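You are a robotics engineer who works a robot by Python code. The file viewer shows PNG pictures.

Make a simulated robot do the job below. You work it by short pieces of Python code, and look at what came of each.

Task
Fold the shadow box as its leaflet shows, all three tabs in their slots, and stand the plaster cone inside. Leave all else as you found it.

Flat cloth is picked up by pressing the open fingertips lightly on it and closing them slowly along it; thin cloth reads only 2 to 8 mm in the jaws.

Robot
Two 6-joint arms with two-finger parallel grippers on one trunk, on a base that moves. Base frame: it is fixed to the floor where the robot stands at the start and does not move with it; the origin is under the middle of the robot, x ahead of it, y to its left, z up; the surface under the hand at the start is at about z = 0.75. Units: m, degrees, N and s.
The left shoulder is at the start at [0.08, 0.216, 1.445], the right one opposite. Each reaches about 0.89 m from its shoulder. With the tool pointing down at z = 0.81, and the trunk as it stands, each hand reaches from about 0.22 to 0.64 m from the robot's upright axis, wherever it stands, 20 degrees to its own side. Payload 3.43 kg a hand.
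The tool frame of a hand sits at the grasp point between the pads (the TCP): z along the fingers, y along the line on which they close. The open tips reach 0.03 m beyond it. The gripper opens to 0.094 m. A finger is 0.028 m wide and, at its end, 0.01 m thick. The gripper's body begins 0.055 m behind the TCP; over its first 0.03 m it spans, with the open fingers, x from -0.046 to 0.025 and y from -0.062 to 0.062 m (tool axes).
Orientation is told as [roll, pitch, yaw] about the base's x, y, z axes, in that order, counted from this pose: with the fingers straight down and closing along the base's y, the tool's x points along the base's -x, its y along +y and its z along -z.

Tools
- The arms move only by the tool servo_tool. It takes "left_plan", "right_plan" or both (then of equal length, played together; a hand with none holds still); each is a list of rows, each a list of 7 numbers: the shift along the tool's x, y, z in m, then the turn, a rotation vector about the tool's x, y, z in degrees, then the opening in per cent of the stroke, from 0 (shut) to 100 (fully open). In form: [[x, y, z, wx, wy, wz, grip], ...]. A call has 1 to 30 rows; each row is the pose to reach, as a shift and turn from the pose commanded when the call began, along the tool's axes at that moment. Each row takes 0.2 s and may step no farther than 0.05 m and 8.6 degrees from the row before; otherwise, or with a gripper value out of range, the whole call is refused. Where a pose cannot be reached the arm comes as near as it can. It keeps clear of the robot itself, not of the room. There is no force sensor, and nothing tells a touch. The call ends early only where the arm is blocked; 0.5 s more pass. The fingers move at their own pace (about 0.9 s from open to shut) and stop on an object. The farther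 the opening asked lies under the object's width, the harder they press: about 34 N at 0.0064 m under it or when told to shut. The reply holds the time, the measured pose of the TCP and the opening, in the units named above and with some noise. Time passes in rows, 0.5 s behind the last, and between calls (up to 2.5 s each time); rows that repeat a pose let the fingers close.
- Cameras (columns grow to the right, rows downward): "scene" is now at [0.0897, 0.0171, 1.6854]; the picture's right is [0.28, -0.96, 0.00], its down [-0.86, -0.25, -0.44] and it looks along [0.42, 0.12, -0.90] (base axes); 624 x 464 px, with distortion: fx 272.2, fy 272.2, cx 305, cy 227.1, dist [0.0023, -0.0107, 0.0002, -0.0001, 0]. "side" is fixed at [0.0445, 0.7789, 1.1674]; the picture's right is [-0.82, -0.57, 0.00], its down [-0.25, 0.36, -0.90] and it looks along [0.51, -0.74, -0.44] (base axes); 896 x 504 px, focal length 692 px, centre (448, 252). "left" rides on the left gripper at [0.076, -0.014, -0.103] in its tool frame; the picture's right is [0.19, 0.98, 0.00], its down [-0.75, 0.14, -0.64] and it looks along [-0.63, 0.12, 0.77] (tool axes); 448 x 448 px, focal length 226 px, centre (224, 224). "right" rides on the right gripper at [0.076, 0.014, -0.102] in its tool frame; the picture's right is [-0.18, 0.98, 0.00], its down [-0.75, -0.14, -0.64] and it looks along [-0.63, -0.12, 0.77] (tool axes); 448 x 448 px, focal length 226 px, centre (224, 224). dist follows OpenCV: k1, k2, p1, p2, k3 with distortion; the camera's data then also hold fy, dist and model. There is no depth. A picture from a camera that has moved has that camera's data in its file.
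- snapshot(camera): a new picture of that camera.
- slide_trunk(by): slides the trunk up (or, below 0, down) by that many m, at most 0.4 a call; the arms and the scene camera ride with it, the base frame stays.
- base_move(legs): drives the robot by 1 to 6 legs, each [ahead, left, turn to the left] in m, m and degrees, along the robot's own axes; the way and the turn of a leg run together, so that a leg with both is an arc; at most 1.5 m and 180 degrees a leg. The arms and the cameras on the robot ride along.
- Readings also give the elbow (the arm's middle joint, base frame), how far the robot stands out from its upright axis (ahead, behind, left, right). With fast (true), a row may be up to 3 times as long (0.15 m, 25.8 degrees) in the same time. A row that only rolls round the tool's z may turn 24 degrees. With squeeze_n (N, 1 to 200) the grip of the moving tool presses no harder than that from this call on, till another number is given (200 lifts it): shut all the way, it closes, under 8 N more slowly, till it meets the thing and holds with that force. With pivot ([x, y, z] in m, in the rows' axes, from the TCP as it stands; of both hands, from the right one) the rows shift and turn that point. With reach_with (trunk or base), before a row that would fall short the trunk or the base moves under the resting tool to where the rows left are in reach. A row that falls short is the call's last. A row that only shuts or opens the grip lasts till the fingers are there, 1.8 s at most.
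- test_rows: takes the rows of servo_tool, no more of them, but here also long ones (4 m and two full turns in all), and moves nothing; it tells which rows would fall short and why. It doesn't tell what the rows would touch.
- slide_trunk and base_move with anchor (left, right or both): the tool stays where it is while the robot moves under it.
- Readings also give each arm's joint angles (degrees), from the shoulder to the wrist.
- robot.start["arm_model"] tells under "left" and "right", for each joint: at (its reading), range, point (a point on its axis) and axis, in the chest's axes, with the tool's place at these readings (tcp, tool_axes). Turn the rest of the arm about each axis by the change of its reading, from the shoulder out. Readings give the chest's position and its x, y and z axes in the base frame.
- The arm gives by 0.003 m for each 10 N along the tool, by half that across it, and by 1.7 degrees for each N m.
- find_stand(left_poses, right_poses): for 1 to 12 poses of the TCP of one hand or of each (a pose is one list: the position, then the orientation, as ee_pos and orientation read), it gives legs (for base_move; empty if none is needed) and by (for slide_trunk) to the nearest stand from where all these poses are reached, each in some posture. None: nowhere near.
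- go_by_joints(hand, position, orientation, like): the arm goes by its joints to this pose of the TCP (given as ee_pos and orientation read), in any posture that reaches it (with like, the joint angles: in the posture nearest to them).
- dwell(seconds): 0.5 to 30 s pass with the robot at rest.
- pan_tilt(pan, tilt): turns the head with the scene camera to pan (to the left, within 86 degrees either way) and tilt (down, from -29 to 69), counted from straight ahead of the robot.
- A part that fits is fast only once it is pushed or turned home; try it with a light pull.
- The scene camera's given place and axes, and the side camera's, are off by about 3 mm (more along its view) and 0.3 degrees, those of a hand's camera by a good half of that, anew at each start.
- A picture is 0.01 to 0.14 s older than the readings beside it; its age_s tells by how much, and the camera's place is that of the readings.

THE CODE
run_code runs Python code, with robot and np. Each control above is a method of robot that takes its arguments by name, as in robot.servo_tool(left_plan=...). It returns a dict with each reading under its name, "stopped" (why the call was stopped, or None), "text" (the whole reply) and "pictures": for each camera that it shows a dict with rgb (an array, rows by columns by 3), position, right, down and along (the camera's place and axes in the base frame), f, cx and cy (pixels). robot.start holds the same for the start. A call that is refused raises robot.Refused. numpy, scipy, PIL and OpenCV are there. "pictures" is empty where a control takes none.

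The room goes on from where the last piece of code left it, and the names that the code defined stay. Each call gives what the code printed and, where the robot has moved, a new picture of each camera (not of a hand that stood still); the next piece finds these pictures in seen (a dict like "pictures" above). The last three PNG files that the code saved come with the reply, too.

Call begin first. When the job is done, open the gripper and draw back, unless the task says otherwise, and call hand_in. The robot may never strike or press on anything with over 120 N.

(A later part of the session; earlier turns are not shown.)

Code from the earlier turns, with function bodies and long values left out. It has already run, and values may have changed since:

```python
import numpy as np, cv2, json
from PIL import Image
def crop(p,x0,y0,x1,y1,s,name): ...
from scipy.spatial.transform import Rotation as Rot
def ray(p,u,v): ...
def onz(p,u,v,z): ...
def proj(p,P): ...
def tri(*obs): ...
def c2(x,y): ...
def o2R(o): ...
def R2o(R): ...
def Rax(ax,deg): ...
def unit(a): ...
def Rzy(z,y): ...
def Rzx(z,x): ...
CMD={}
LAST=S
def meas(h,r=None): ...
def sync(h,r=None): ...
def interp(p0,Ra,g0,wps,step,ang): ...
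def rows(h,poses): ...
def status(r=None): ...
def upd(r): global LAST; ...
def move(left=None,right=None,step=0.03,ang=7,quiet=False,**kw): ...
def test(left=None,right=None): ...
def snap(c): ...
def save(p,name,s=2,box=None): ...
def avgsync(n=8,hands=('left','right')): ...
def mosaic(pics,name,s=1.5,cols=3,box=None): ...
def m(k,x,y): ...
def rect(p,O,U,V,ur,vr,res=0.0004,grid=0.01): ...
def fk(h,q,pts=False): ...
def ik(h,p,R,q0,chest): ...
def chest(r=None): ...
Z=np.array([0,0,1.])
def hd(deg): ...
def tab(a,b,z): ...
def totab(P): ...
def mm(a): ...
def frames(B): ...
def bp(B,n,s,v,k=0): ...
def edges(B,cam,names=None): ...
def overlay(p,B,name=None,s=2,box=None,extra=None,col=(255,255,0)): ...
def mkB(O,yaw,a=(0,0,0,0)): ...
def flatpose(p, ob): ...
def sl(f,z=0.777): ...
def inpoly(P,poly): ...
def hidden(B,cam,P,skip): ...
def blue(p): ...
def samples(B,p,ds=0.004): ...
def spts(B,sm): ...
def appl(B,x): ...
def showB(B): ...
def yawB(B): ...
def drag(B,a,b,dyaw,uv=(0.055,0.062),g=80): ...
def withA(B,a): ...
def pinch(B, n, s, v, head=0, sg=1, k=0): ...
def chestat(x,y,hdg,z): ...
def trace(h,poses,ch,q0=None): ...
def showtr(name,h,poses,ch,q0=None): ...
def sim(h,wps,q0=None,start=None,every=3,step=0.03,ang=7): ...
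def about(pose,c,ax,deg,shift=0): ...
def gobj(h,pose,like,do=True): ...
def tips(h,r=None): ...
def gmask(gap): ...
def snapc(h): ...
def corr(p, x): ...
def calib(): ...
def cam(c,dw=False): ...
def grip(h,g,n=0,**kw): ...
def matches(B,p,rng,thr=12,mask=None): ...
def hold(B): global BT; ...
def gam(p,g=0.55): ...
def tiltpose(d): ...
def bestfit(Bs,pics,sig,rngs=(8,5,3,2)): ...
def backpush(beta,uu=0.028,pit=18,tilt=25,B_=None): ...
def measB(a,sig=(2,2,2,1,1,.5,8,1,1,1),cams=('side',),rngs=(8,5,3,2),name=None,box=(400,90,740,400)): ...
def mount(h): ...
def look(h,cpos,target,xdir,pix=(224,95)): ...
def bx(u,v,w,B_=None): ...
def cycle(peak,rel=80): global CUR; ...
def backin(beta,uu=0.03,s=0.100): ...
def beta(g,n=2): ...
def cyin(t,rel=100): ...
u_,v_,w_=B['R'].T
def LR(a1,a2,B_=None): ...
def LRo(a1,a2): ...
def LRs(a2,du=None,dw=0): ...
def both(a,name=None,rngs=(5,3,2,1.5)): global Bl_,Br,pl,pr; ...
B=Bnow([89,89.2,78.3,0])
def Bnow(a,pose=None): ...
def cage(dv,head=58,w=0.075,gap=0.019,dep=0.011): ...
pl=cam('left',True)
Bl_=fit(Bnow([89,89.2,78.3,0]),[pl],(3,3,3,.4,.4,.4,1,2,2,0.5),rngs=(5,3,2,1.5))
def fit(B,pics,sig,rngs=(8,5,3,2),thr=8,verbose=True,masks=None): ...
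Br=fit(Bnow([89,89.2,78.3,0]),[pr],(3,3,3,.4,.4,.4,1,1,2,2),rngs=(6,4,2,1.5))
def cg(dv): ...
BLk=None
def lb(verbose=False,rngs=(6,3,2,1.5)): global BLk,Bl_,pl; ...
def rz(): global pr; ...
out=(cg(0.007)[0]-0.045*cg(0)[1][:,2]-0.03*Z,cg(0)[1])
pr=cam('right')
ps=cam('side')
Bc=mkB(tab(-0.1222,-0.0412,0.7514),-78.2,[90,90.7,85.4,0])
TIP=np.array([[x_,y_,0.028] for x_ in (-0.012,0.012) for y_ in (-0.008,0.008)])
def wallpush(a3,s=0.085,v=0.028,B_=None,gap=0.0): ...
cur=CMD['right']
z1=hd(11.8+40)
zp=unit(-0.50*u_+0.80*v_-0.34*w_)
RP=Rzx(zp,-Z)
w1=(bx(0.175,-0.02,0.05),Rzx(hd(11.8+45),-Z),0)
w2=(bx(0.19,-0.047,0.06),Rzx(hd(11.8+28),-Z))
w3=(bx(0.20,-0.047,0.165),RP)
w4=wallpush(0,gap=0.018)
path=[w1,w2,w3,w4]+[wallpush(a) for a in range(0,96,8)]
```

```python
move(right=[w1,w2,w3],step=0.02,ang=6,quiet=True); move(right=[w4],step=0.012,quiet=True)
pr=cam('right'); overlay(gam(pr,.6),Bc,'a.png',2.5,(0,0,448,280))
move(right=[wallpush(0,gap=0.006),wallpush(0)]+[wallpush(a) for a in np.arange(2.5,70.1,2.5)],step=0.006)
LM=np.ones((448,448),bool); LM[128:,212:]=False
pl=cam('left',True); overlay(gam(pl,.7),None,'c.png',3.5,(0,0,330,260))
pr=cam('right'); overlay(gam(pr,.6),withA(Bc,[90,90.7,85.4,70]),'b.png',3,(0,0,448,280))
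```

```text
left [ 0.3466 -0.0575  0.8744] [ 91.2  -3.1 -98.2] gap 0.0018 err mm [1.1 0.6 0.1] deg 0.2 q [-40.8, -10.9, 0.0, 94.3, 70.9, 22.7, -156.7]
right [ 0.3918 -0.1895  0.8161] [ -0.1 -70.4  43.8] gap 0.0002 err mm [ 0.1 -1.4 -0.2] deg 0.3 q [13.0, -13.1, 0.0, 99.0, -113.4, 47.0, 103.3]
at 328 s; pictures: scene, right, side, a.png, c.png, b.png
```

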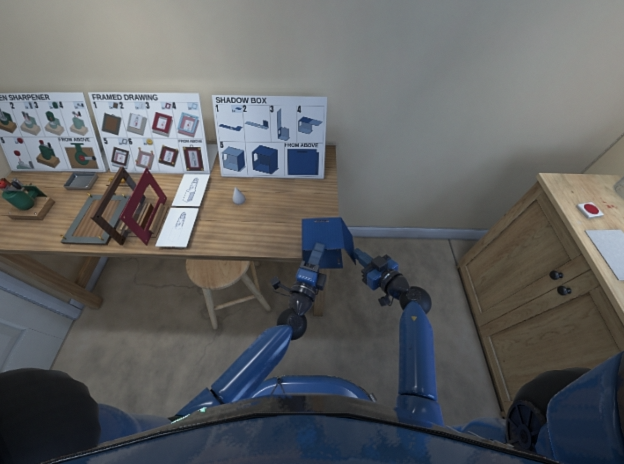

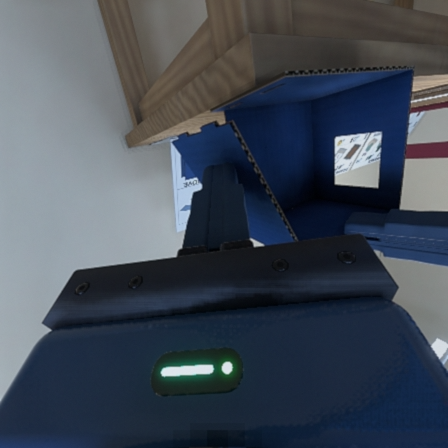

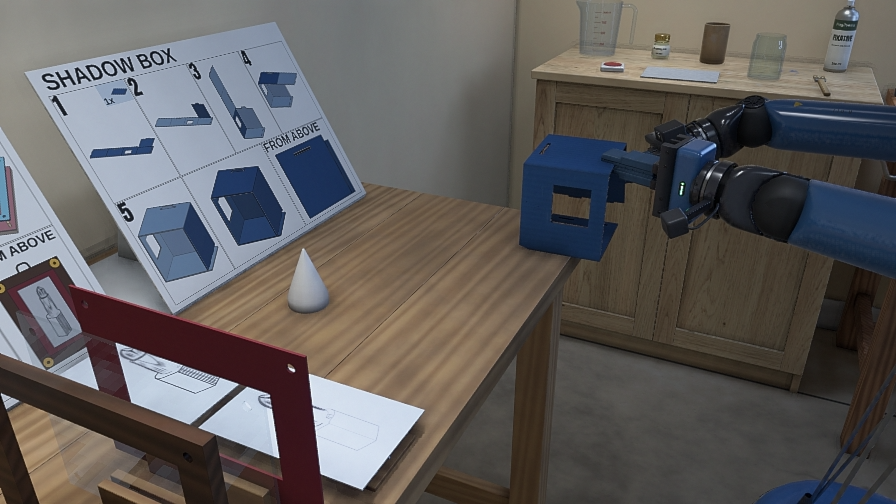

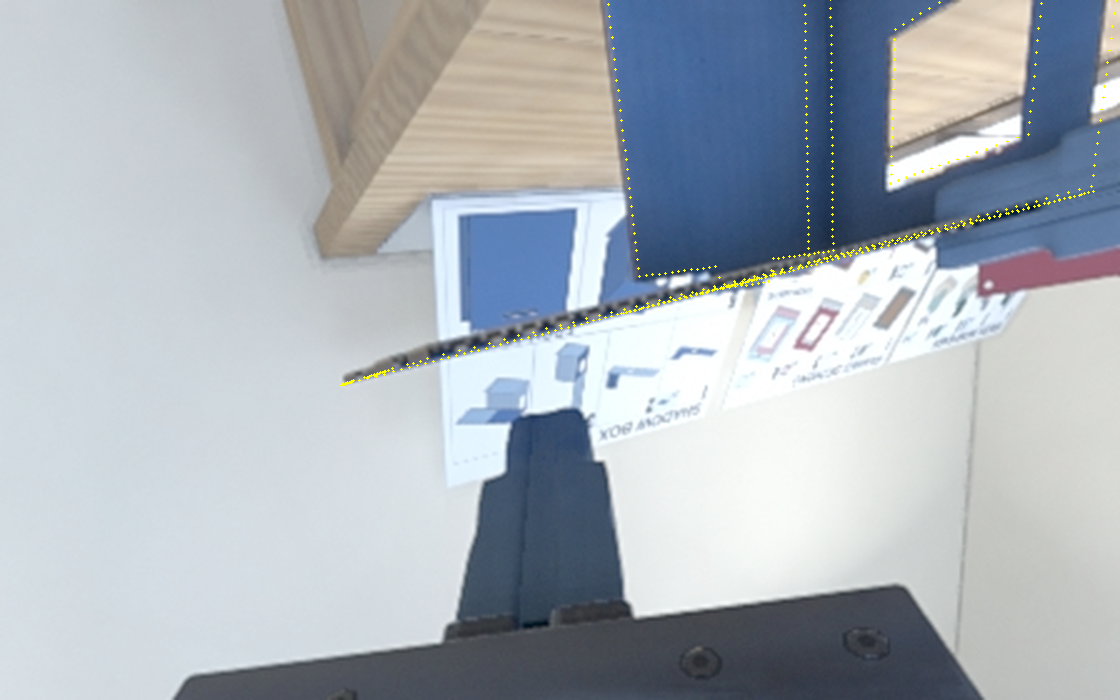

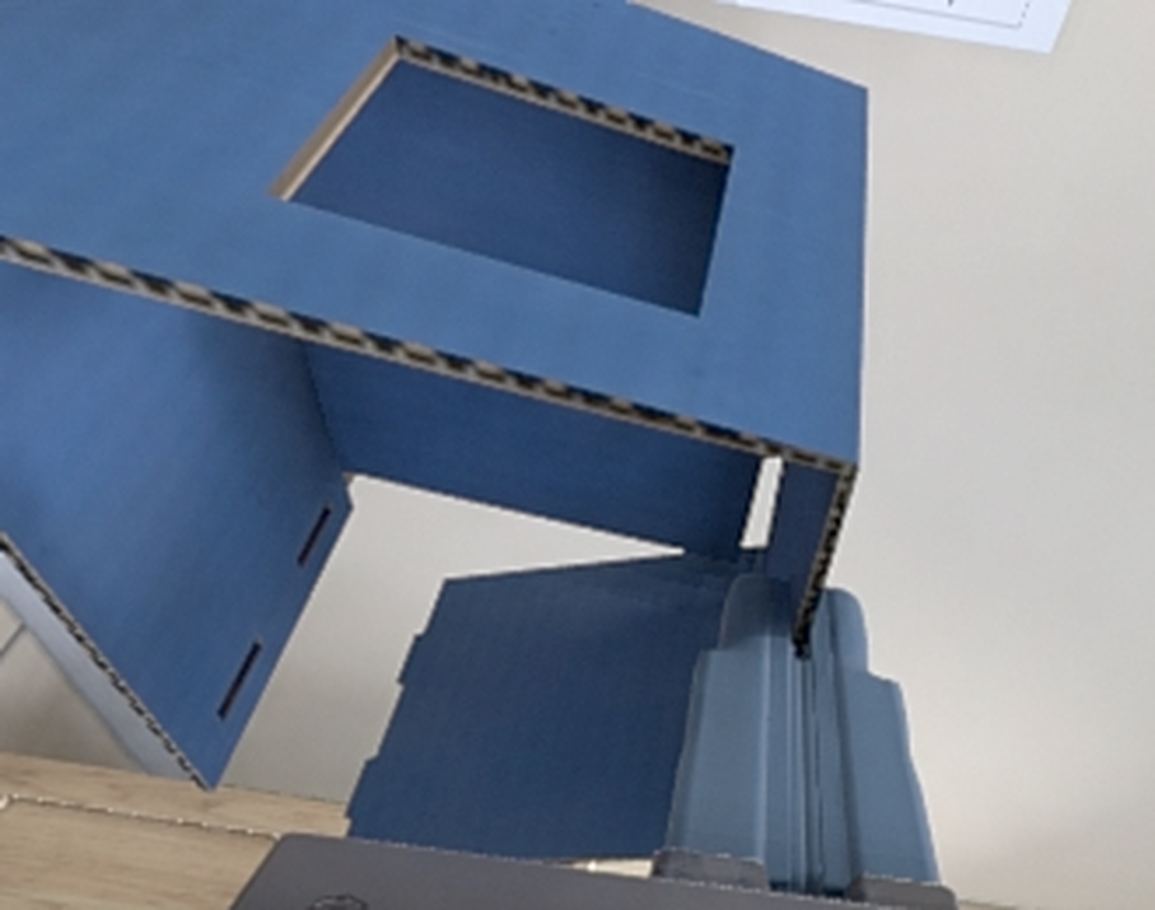

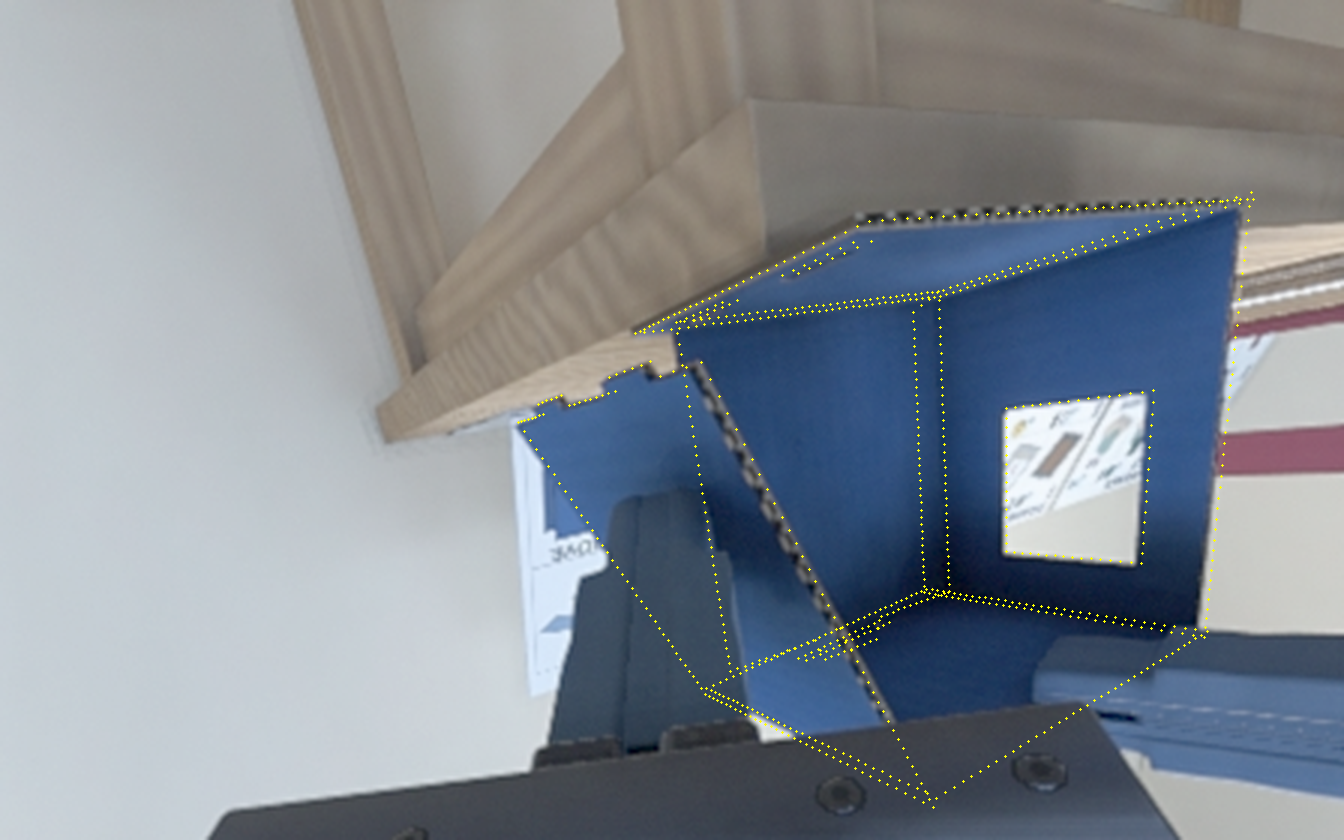

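```python
def views(a,tag=''):
    global pr,pl,Br
    pr=cam('right',True); pl=cam('left')
    return [{'rgb':np.array(Image.fromarray(gam(pr,.55)['rgb']).crop((180,50,330,170)))},{'rgb':np.array(Image.fromarray(gam(pl,.55)['rgb']).crop((30,120,180,240)))}]
move(right=[wallpush(a) for a in np.arange(72,86.1,2)],step=0.006,quiet=True); ims=views(0)
move(right=[wallpush(a) for a in np.arange(87,92.1,1)],step=0.006); ims+=views(0)
mosaic(ims,'a.png',5,2)
Br=fit(withA(Bc,[90,90.7,85.4,92]),[pr],(3,3,3,.5,.5,.5,0,1,1,2),rngs=(6,4,2,1.5)); overlay(gam(pr,.6),Br,'b.png',4.5,(160,20,448,260))
```

```text
left [ 0.3466 -0.0574  0.8745] [ 91.2  -3.1 -98.2] gap 0.0018 err mm [1.1 0.7 0.2] deg 0.2 q [-40.8, -10.9, 0.0, 94.3, 70.9, 22.8, -156.7]
right [ 0.3858 -0.1584  0.8044] [  0.  -70.2  43.9] gap 0.0002 err mm [ 0.4 -0.4 -0.1] deg 0.1 q [6.3, -13.6, 0.0, 97.3, -113.4, 40.0, 104.2]
fit dx [ 1.19  0.5   0.49 -0.16  0.27  0.06  0.    0.06  0.24 -0.73] sd [0.21 0.5  0.08 0.06 0.09 0.24 0.   0.26 0.27 0.45] med 0.18 {'floor': 65, 'back': 1, 'left': 62, 'right': 21}
  O(table) [-0.1224 -0.04    0.752 ] rpy [ -0.3   -0.1  -78.14] ang [90.   90.76 85.64 91.27]
at 333 s; pictures: scene, right, side, a.png, b.png
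```

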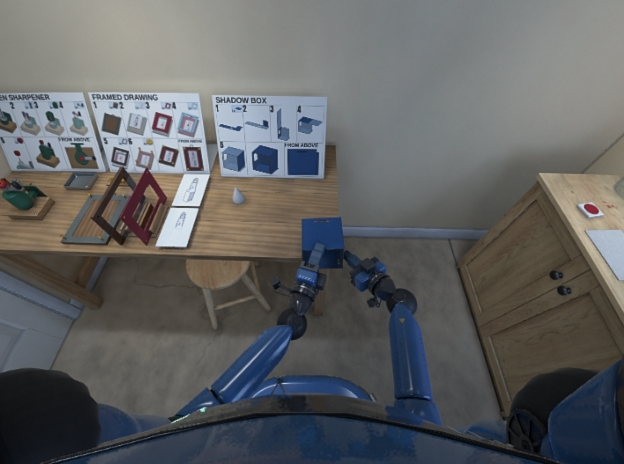

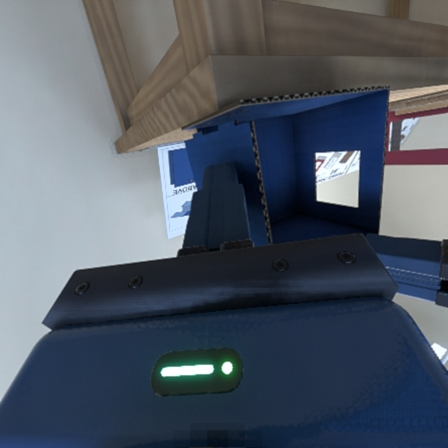

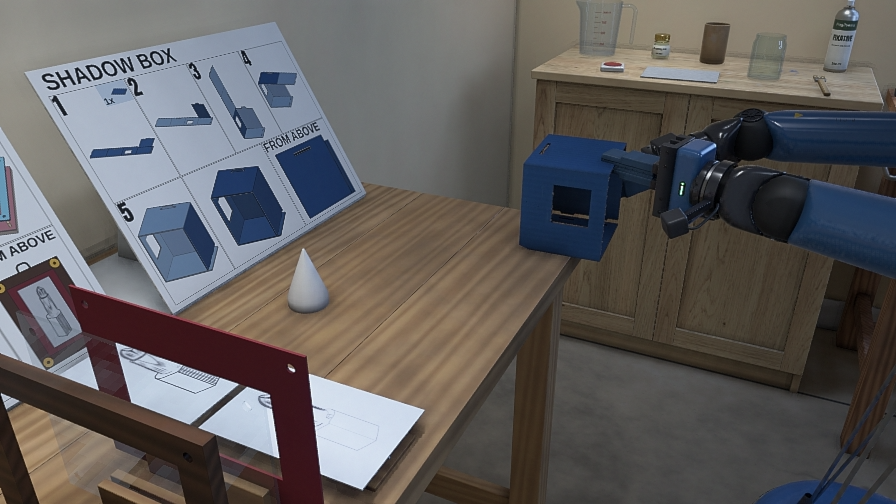

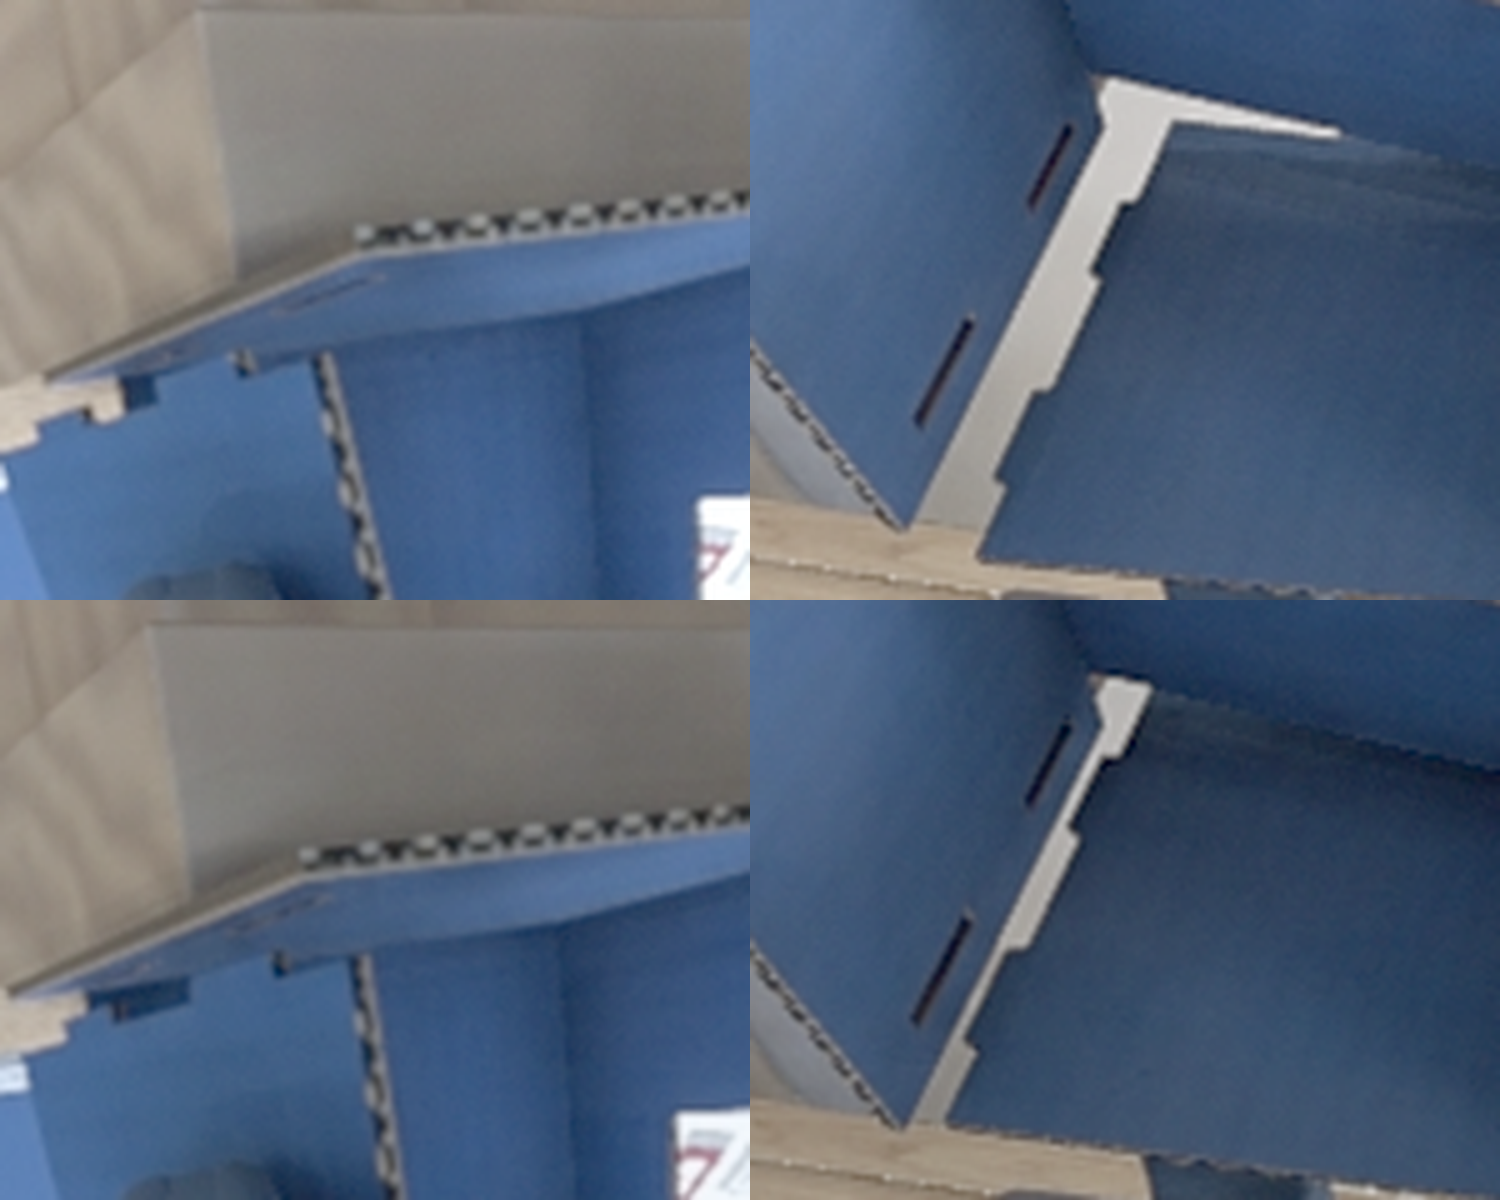

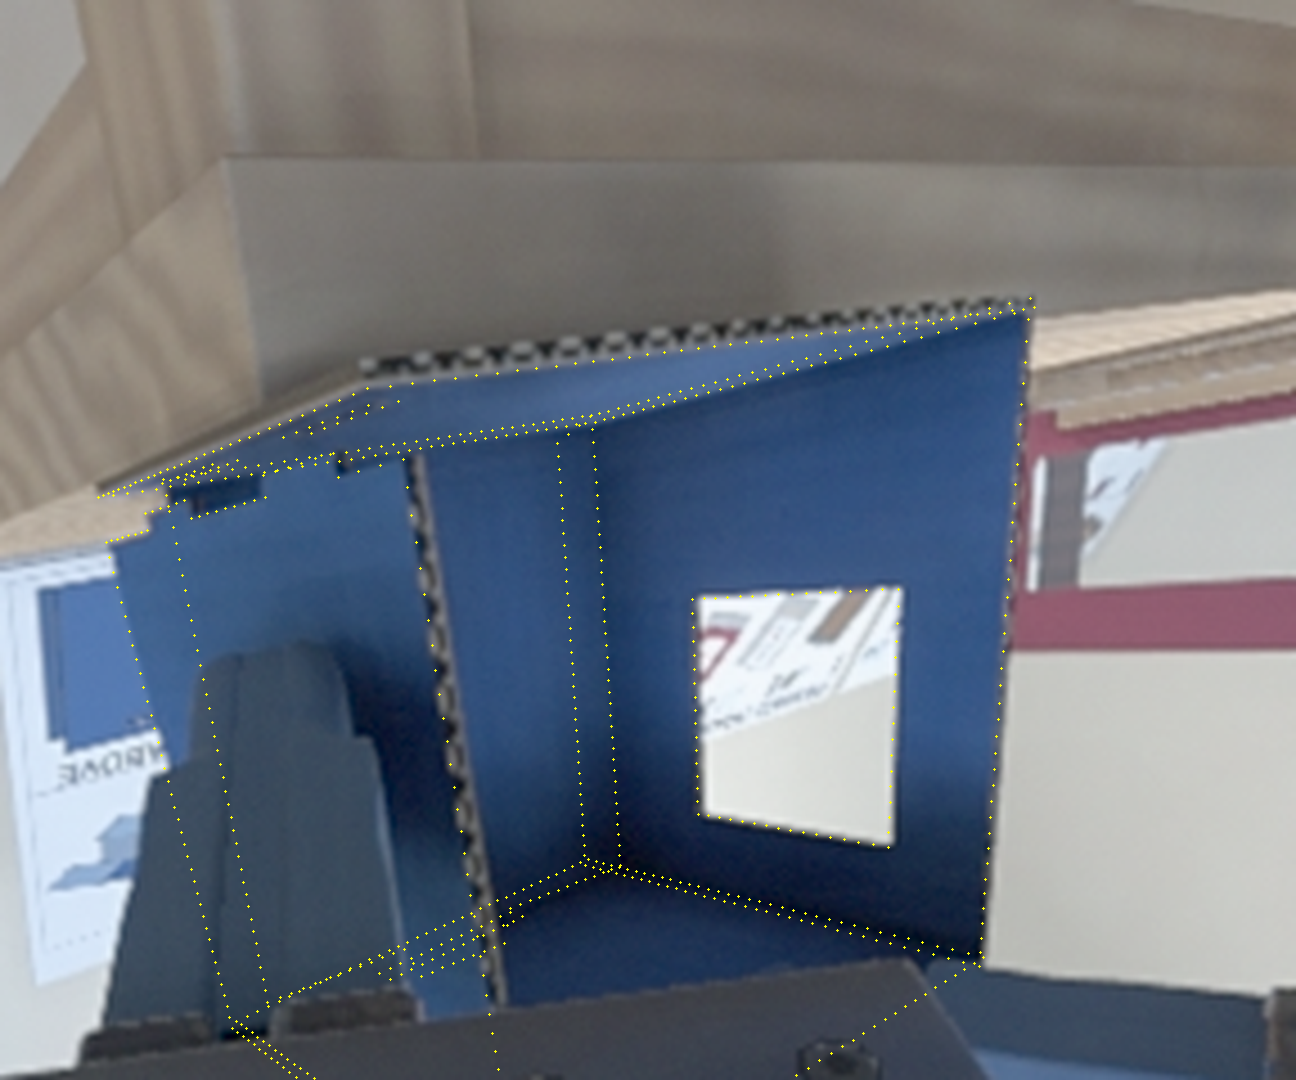

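```python
def tabpos(B_): return np.round((bp(B_,'right',0.1213,0.025)-B_['O'])@B_['R']*1000,1)[[0,2]]
LM=np.ones((448,448),bool); LM[130:,205:]=False; LM[160:,180:]=False
def lfit(da2=0,da3=0,verbose=False):
    global pl,Bl_,BLk
    pl=cam('left'); p0,R0_=BLk[1]; p1,R1=pl['position'],np.stack([pl['right'],pl['down'],pl['along']],1)
    Bg={'O':BLk[0]['O'],'R':BLk[0]['R'],'a':BLk[0]['a']+np.array([0,0,da2,da3])}
    pl['mask']=pl['mask']&LM
    Bl_=fit(Bg,[pl],(3,3,3,1,1,1,0.3,1,2,2),rngs=(6,4,2,1.5),verbose=verbose); BLk=(Bl_,(p1,R1)); return Bl_
def rfit(da2=0,da3=0,verbose=False):
    global pr,Br
    pr=cam('right',True); Br=fit(withA(Br,Br['a']+np.array([0,0,da2,da3])),[pr],(2,2,2,.4,.4,.4,0,1,1,2),rngs=(4,2,1.5),verbose=verbose); return Br
BLk[0]['a'][2:]=[85.4,91.3]
def rep(da2=0,da3=0):
    rfit(da2,da3); lfit(da2,da3); print('R',np.round(Br['a'],2),tabpos(Br),'L',np.round(Bl_['a'],2),tabpos(Bl_),'errL',np.round((meas('left')[0]-CMD['left'][0])@B['R']*1000,1),'errR',np.round((meas('right')[0]-CMD['right'][0])@B['R']*1000,1))
    return [{'rgb':np.array(Image.fromarray(gam(pr,.55)['rgb']).crop((180,70,300,160)))},{'rgb':np.array(Image.fromarray(gam(pl,.55)['rgb']).crop((35,130,155,235)))}]
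ims=rep()
PW=wallpush(92)[0]
def rp(du,dw=0): return (PW+du*u_+dw*w_,RP)
move(left=[LRs(87.7),LRs(88.4)],right=[rp(-0.001,-0.0015),rp(-0.002,-0.003)],quiet=True); ims+=rep(1.4,0)
move(right=[rp(-0.0035,-0.003)],quiet=True); ims+=rep(0,1)
mosaic(ims,'a.png',4.2,2); overlay(gam(pl,.6),Bl_,'b.png',4.5,(0,0,280,250))
```

```text
R [90.   90.69 85.69 91.18] [126.4   6.4] L [89.51 90.84 85.44 90.64] [127.7   6.6] errL [-0.4  1.3  0.2] errR [ 0.5  0.3 -0.2]
R [90.   90.78 86.99 92.21] [121.6   3.3] L [89.51 91.06 87.66 91.5 ] [121.4   1.3] errL [-0.   1.  -0.8] errR [ 0.2 -1.  -0.1]
R [90.   90.83 86.98 92.89] [120.2   3.3] L [89.51 91.07 87.56 92.39] [119.8   1.6] errL [ 0.1  0.8 -0.9] errR [ 1.9 -0.1 -1.3]
at 336 s; pictures: scene, right, side, a.png, b.png
```

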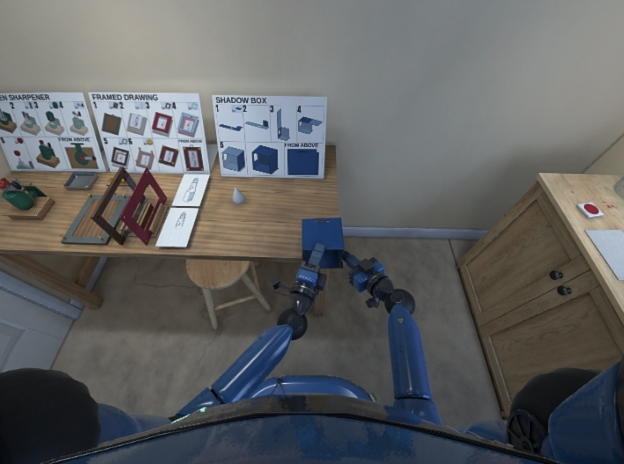

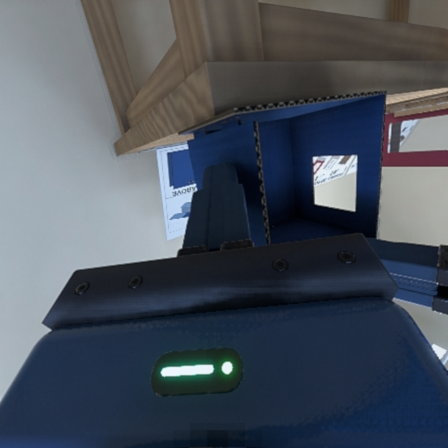

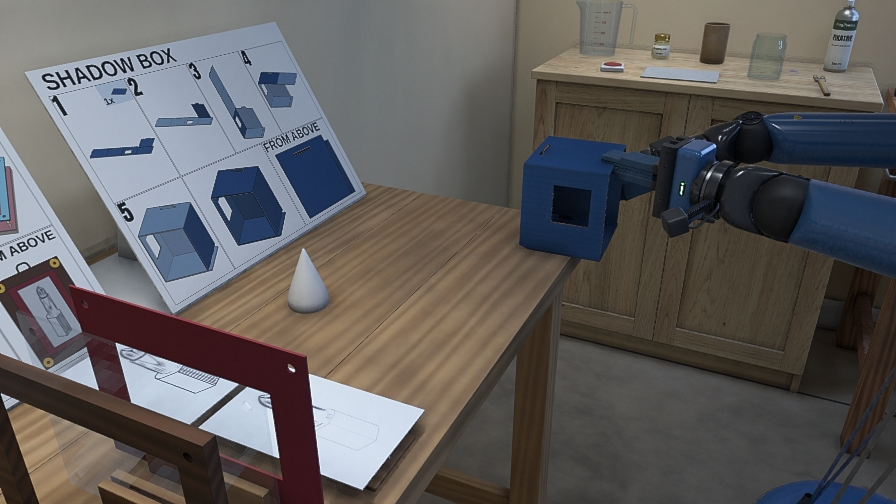

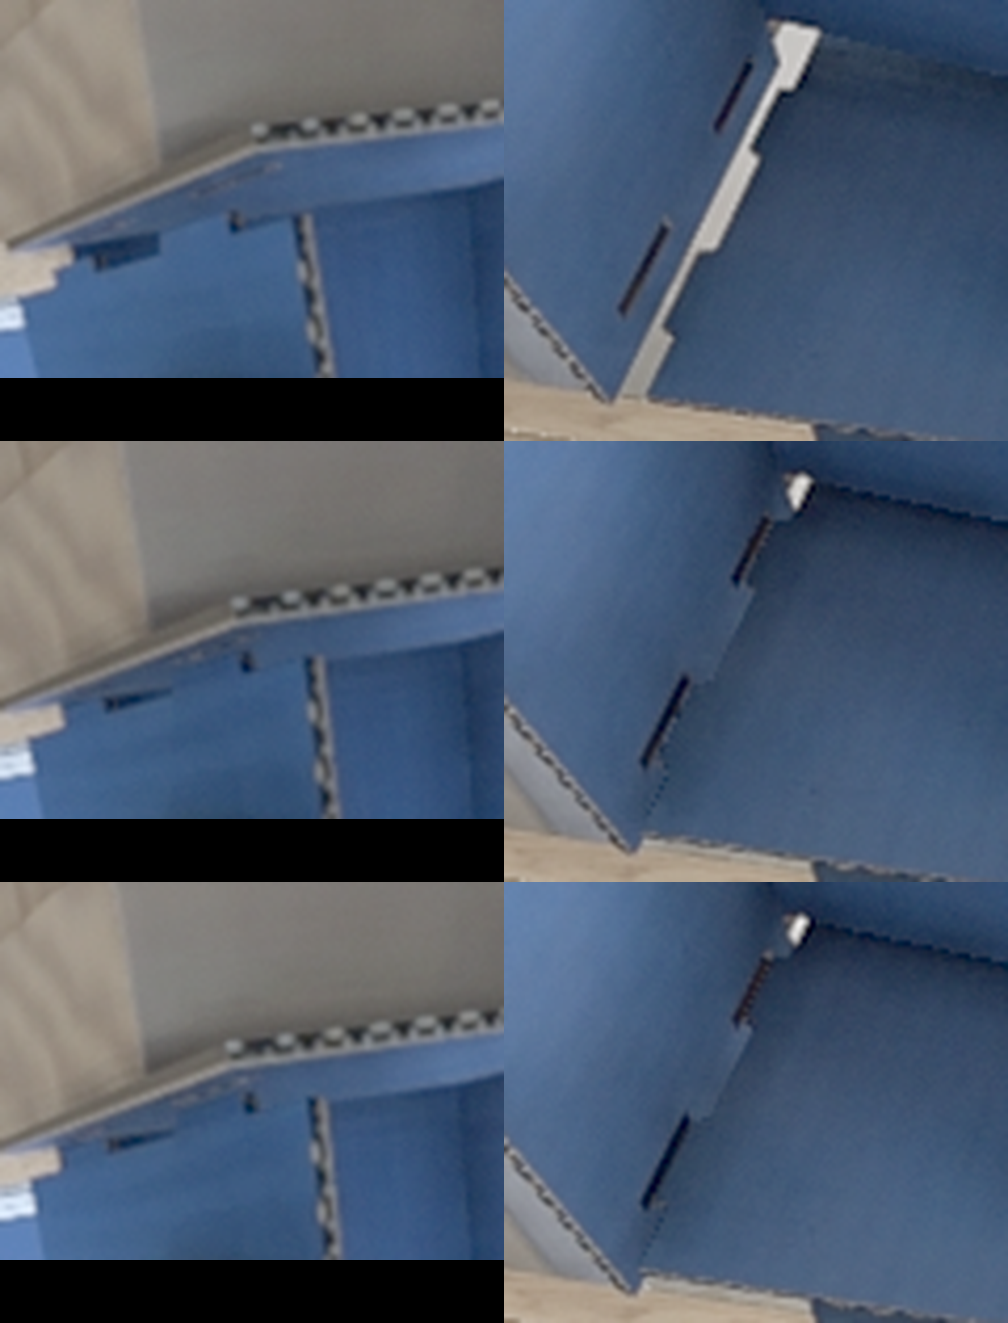

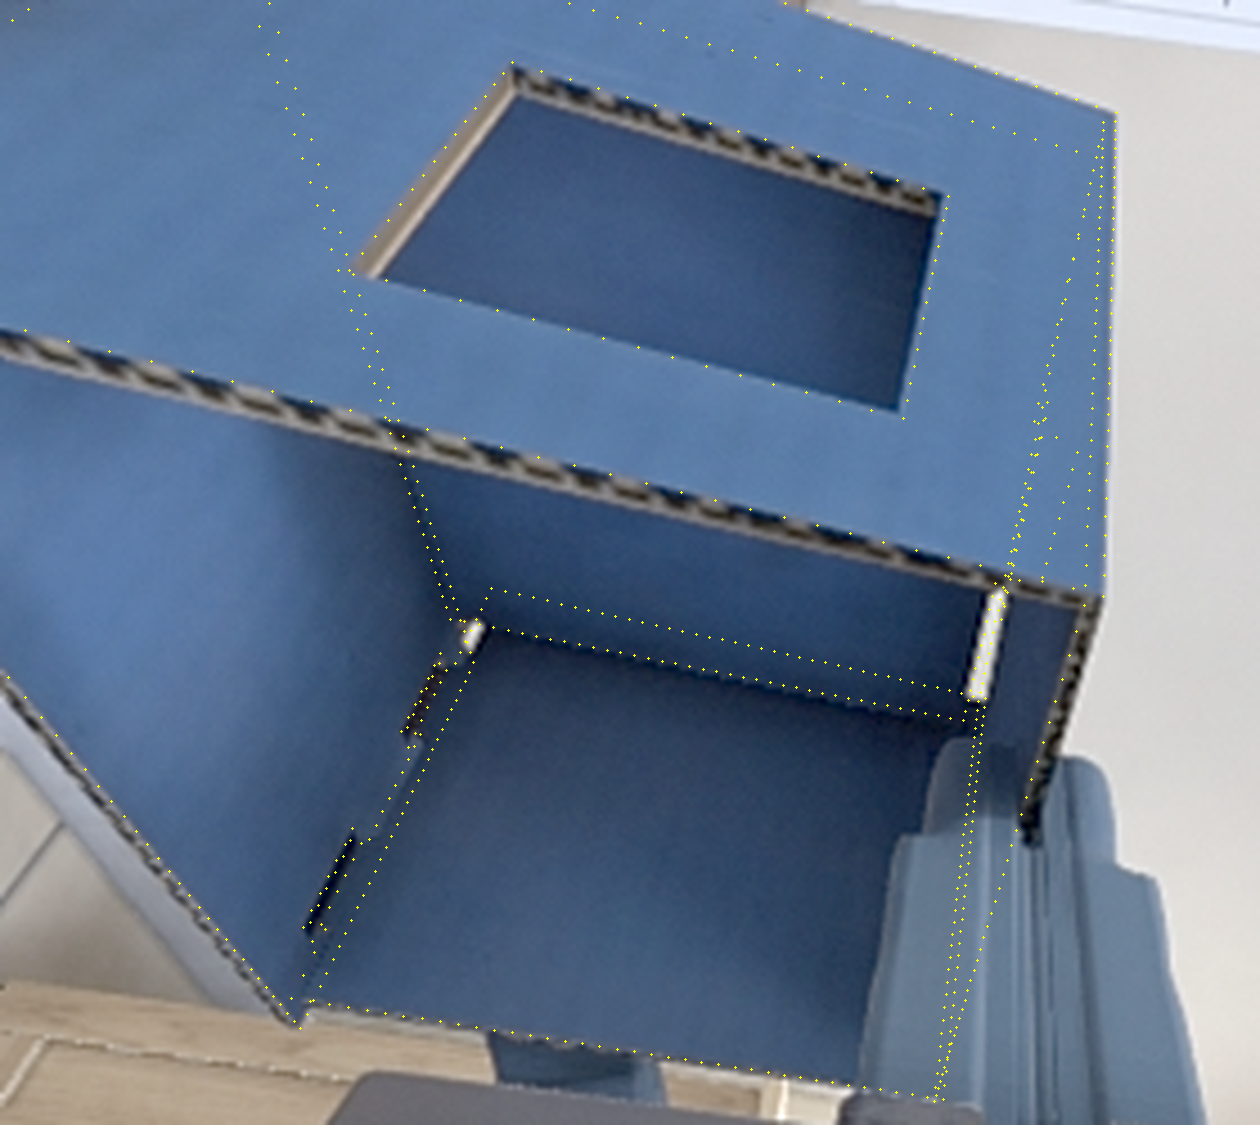

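```python
move(left=[LRs(88.8),LRs(89.2),LRs(89.5)],right=[rp(-0.004,-0.004),rp(-0.004,-0.0048),rp(-0.004,-0.0054)],quiet=True); ims=rep(1.0,-0.8)
move(left=[LRs(90),LRs(90.5),LRs(91)],right=[rp(-0.004,-0.006),rp(-0.004,-0.007),rp(-0.004,-0.0078)],quiet=True); ims+=rep(1.0,-0.8)
print(np.round(np.degrees(Rot.from_matrix(meas('left')[1]@CMD['left'][1].T).as_rotvec())@B['R'],2),LAST['left_joint angles'])
mosaic(ims,'a.png',5,2); overlay(gam(pl,.6),None,'b.png',4.5,(0,0,280,250))
ps=cam('side'); save(gam(ps,.7),'c.png',7,(500,120,650,270))
```

```text
R [90.   91.13 88.12 91.85] [120.    0.3] L [89.51 91.47 89.   92.06] [117.4  -2.2] errL [ 1.3  0.3 -0.1] errR [ 0.2 -0.5 -0.3]
R [90.   91.55 89.04 90.45] [121.   -2.6] L [89.51 91.65 90.09 91.34] [116.6  -4.8] errL [ 0.3 -0.1 -0.5] errR [ 0.3 -1.4  0. ]
[ 0.38 -0.32 -0.03] [-40.8, -10.9, 0.0, 94.5, 73.4, 22.3, -162.5]
at 338 s; pictures: scene, right, side, a.png, b.png, c.png
```

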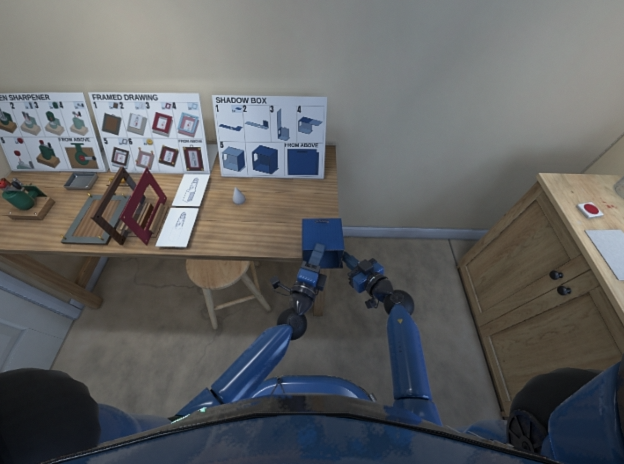

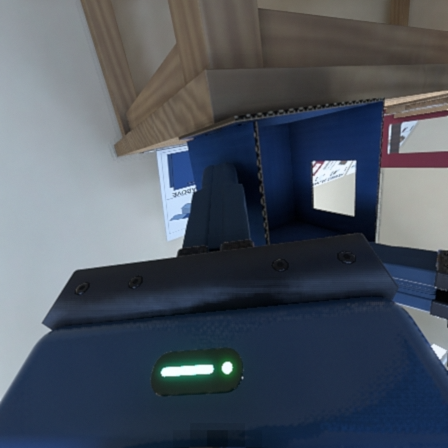

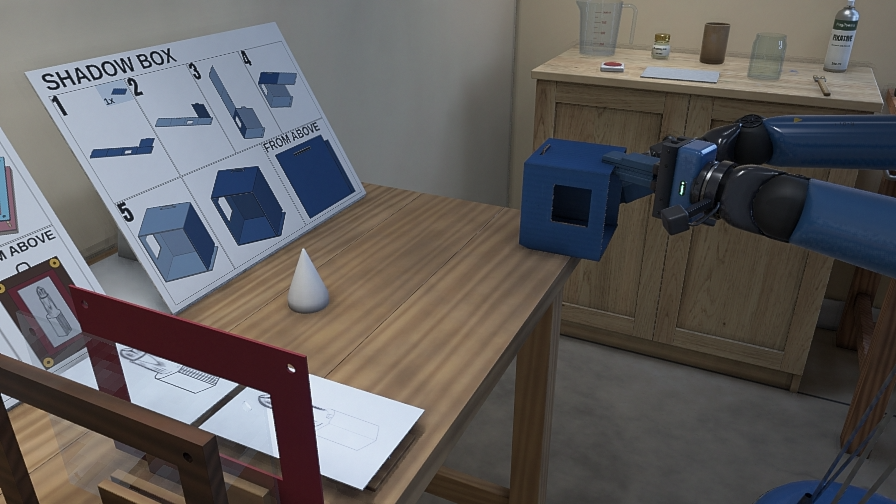

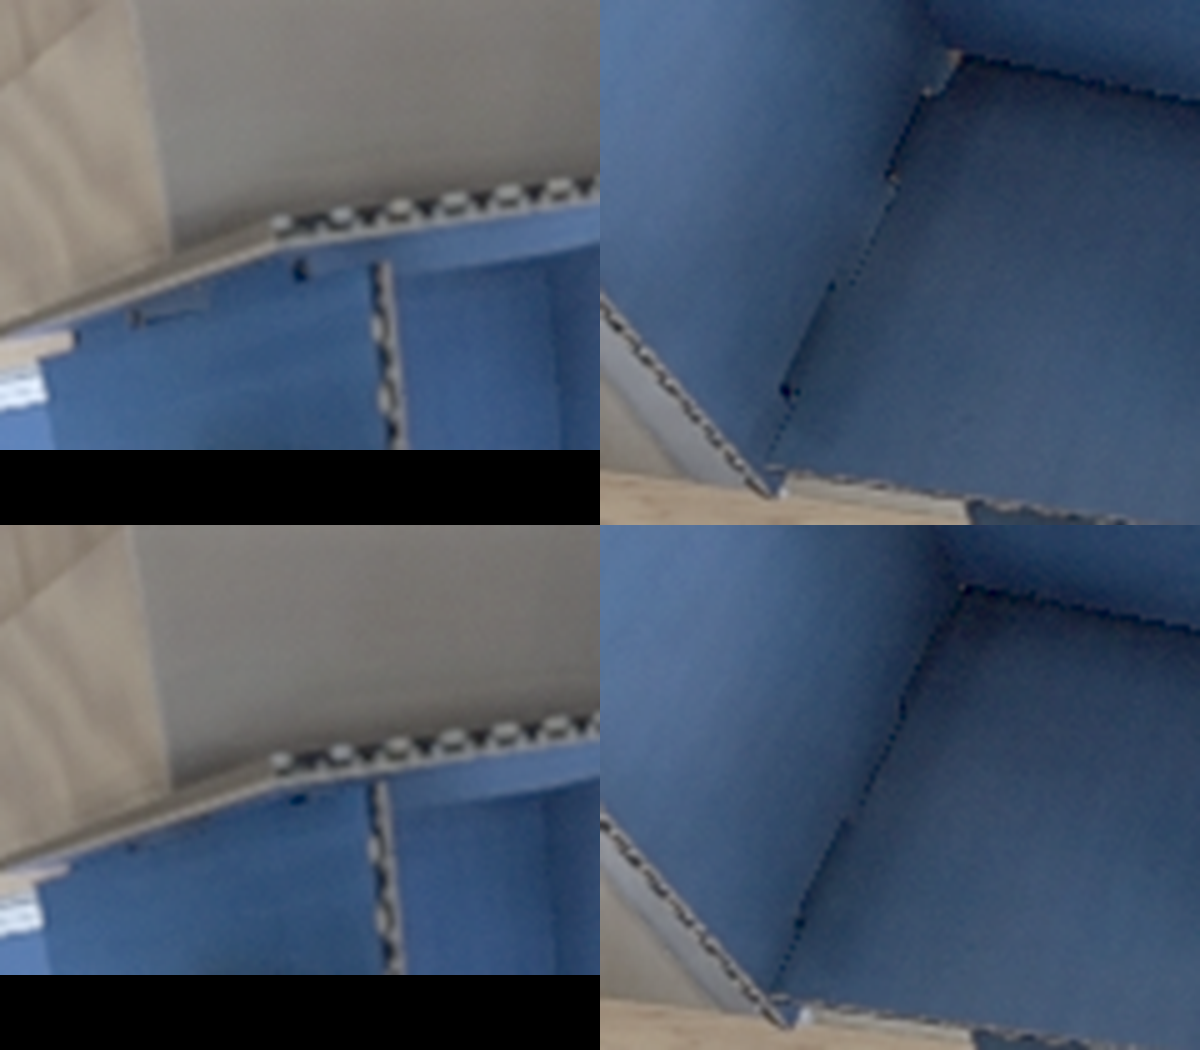

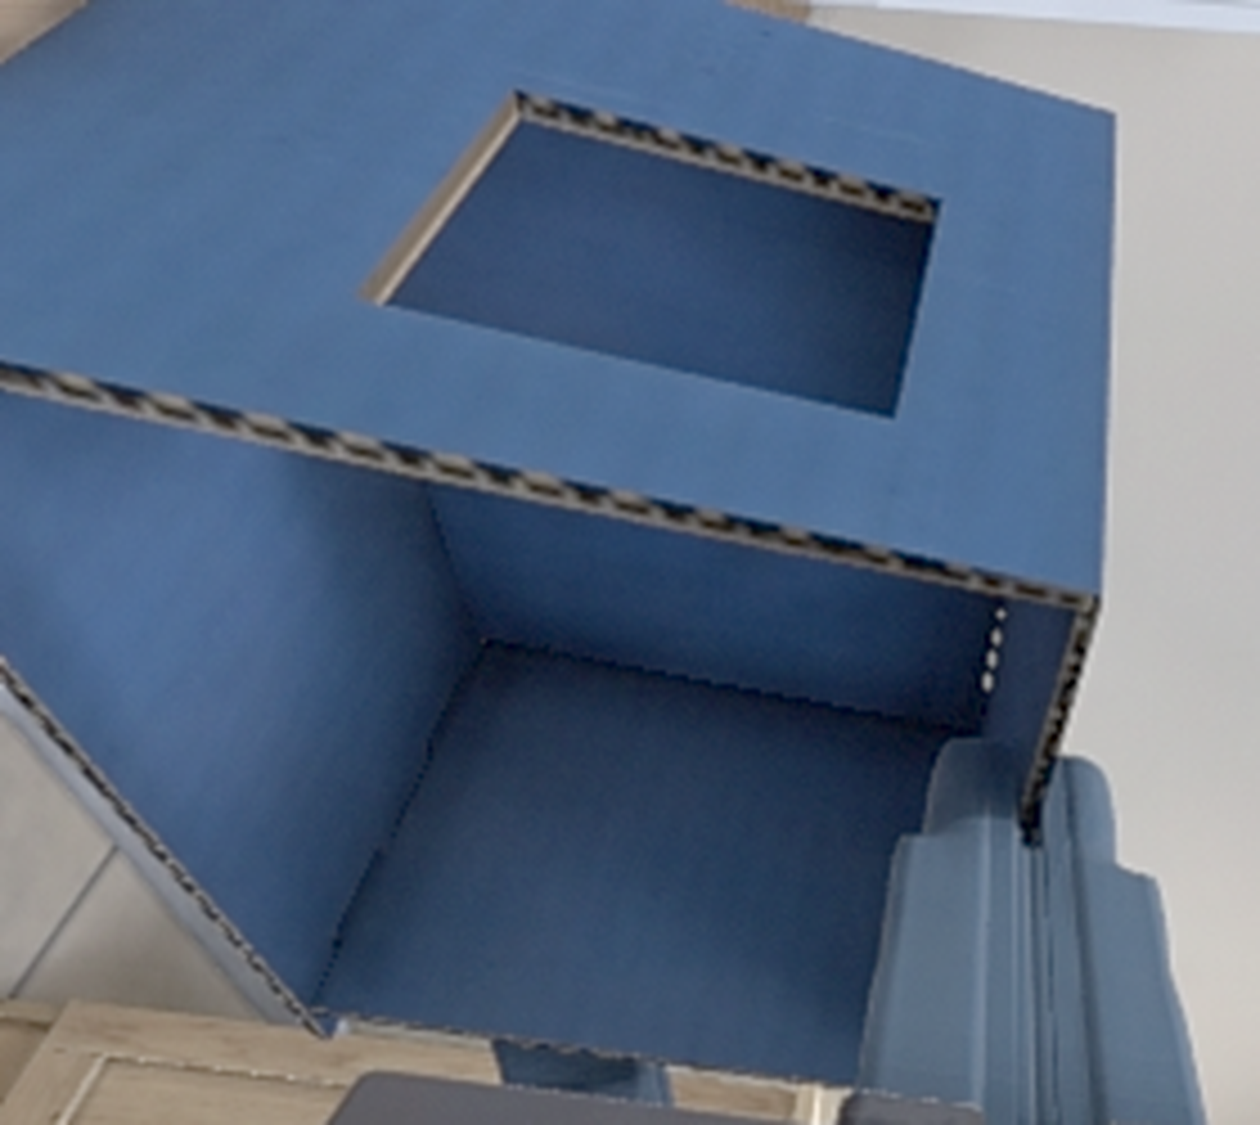

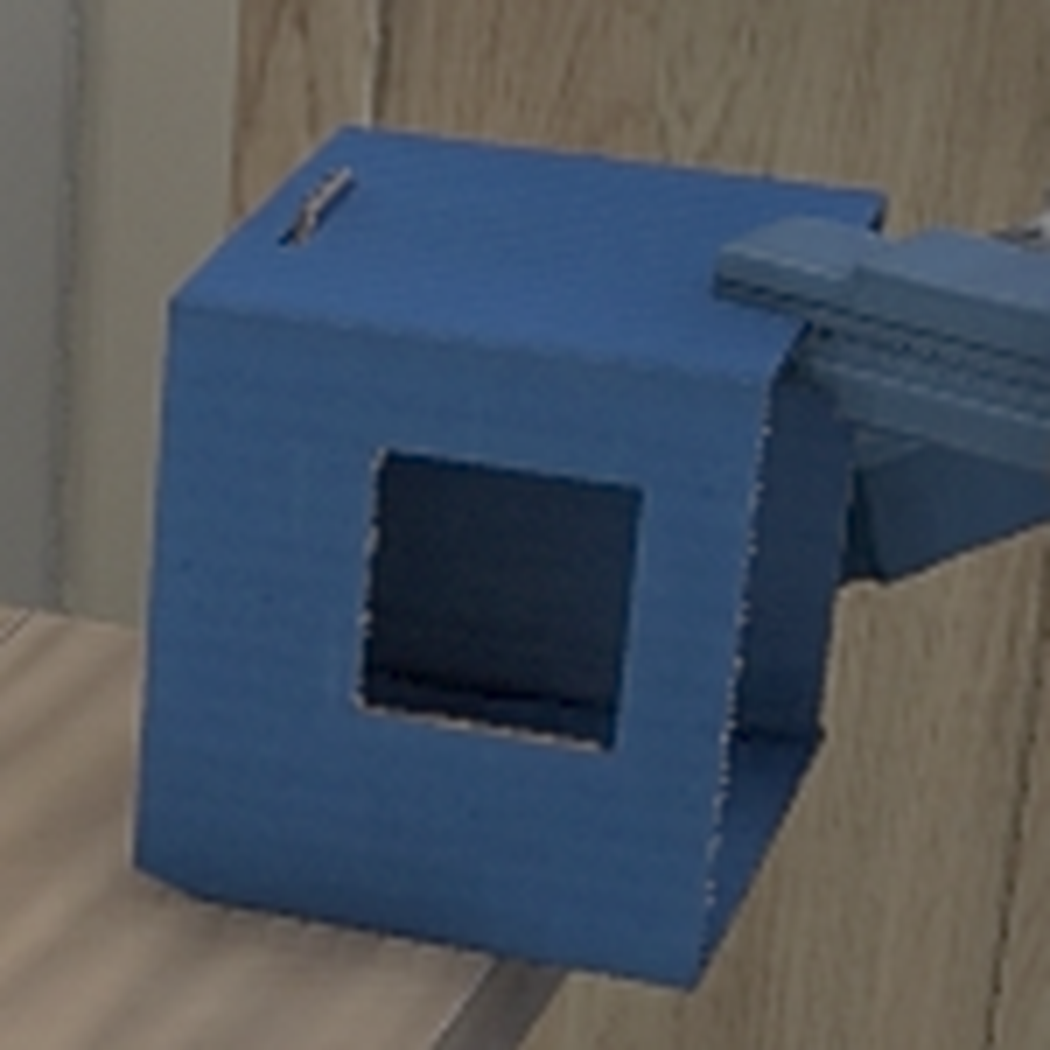

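```python
move(left=[LRs(91.5),LRs(92)],right=[rp(-0.0035,-0.0085),rp(-0.003,-0.009)],quiet=True)
print(np.round(np.degrees(Rot.from_matrix(meas('left')[1]@CMD['left'][1].T).as_rotvec())@B['R'],2))
pr=cam('right',True); i1={'rgb':np.array(Image.fromarray(gam(pr,.55)['rgb']).crop((180,80,300,170)))}
move(right=[rp(0.006,-0.009)],step=0.001,quiet=True)
pr=cam('right',True); i2={'rgb':np.array(Image.fromarray(gam(pr,.55)['rgb']).crop((180,80,300,170)))}
mosaic([i1,i2],'a.png',6,2)
pl=cam('left'); overlay(gam(pl,.6),None,'b.png',4.5,(0,0,280,250))
```

```text
[ 0.55 -0.85 -0.14]
at 342 s; pictures: scene, right, side, a.png, b.png
```

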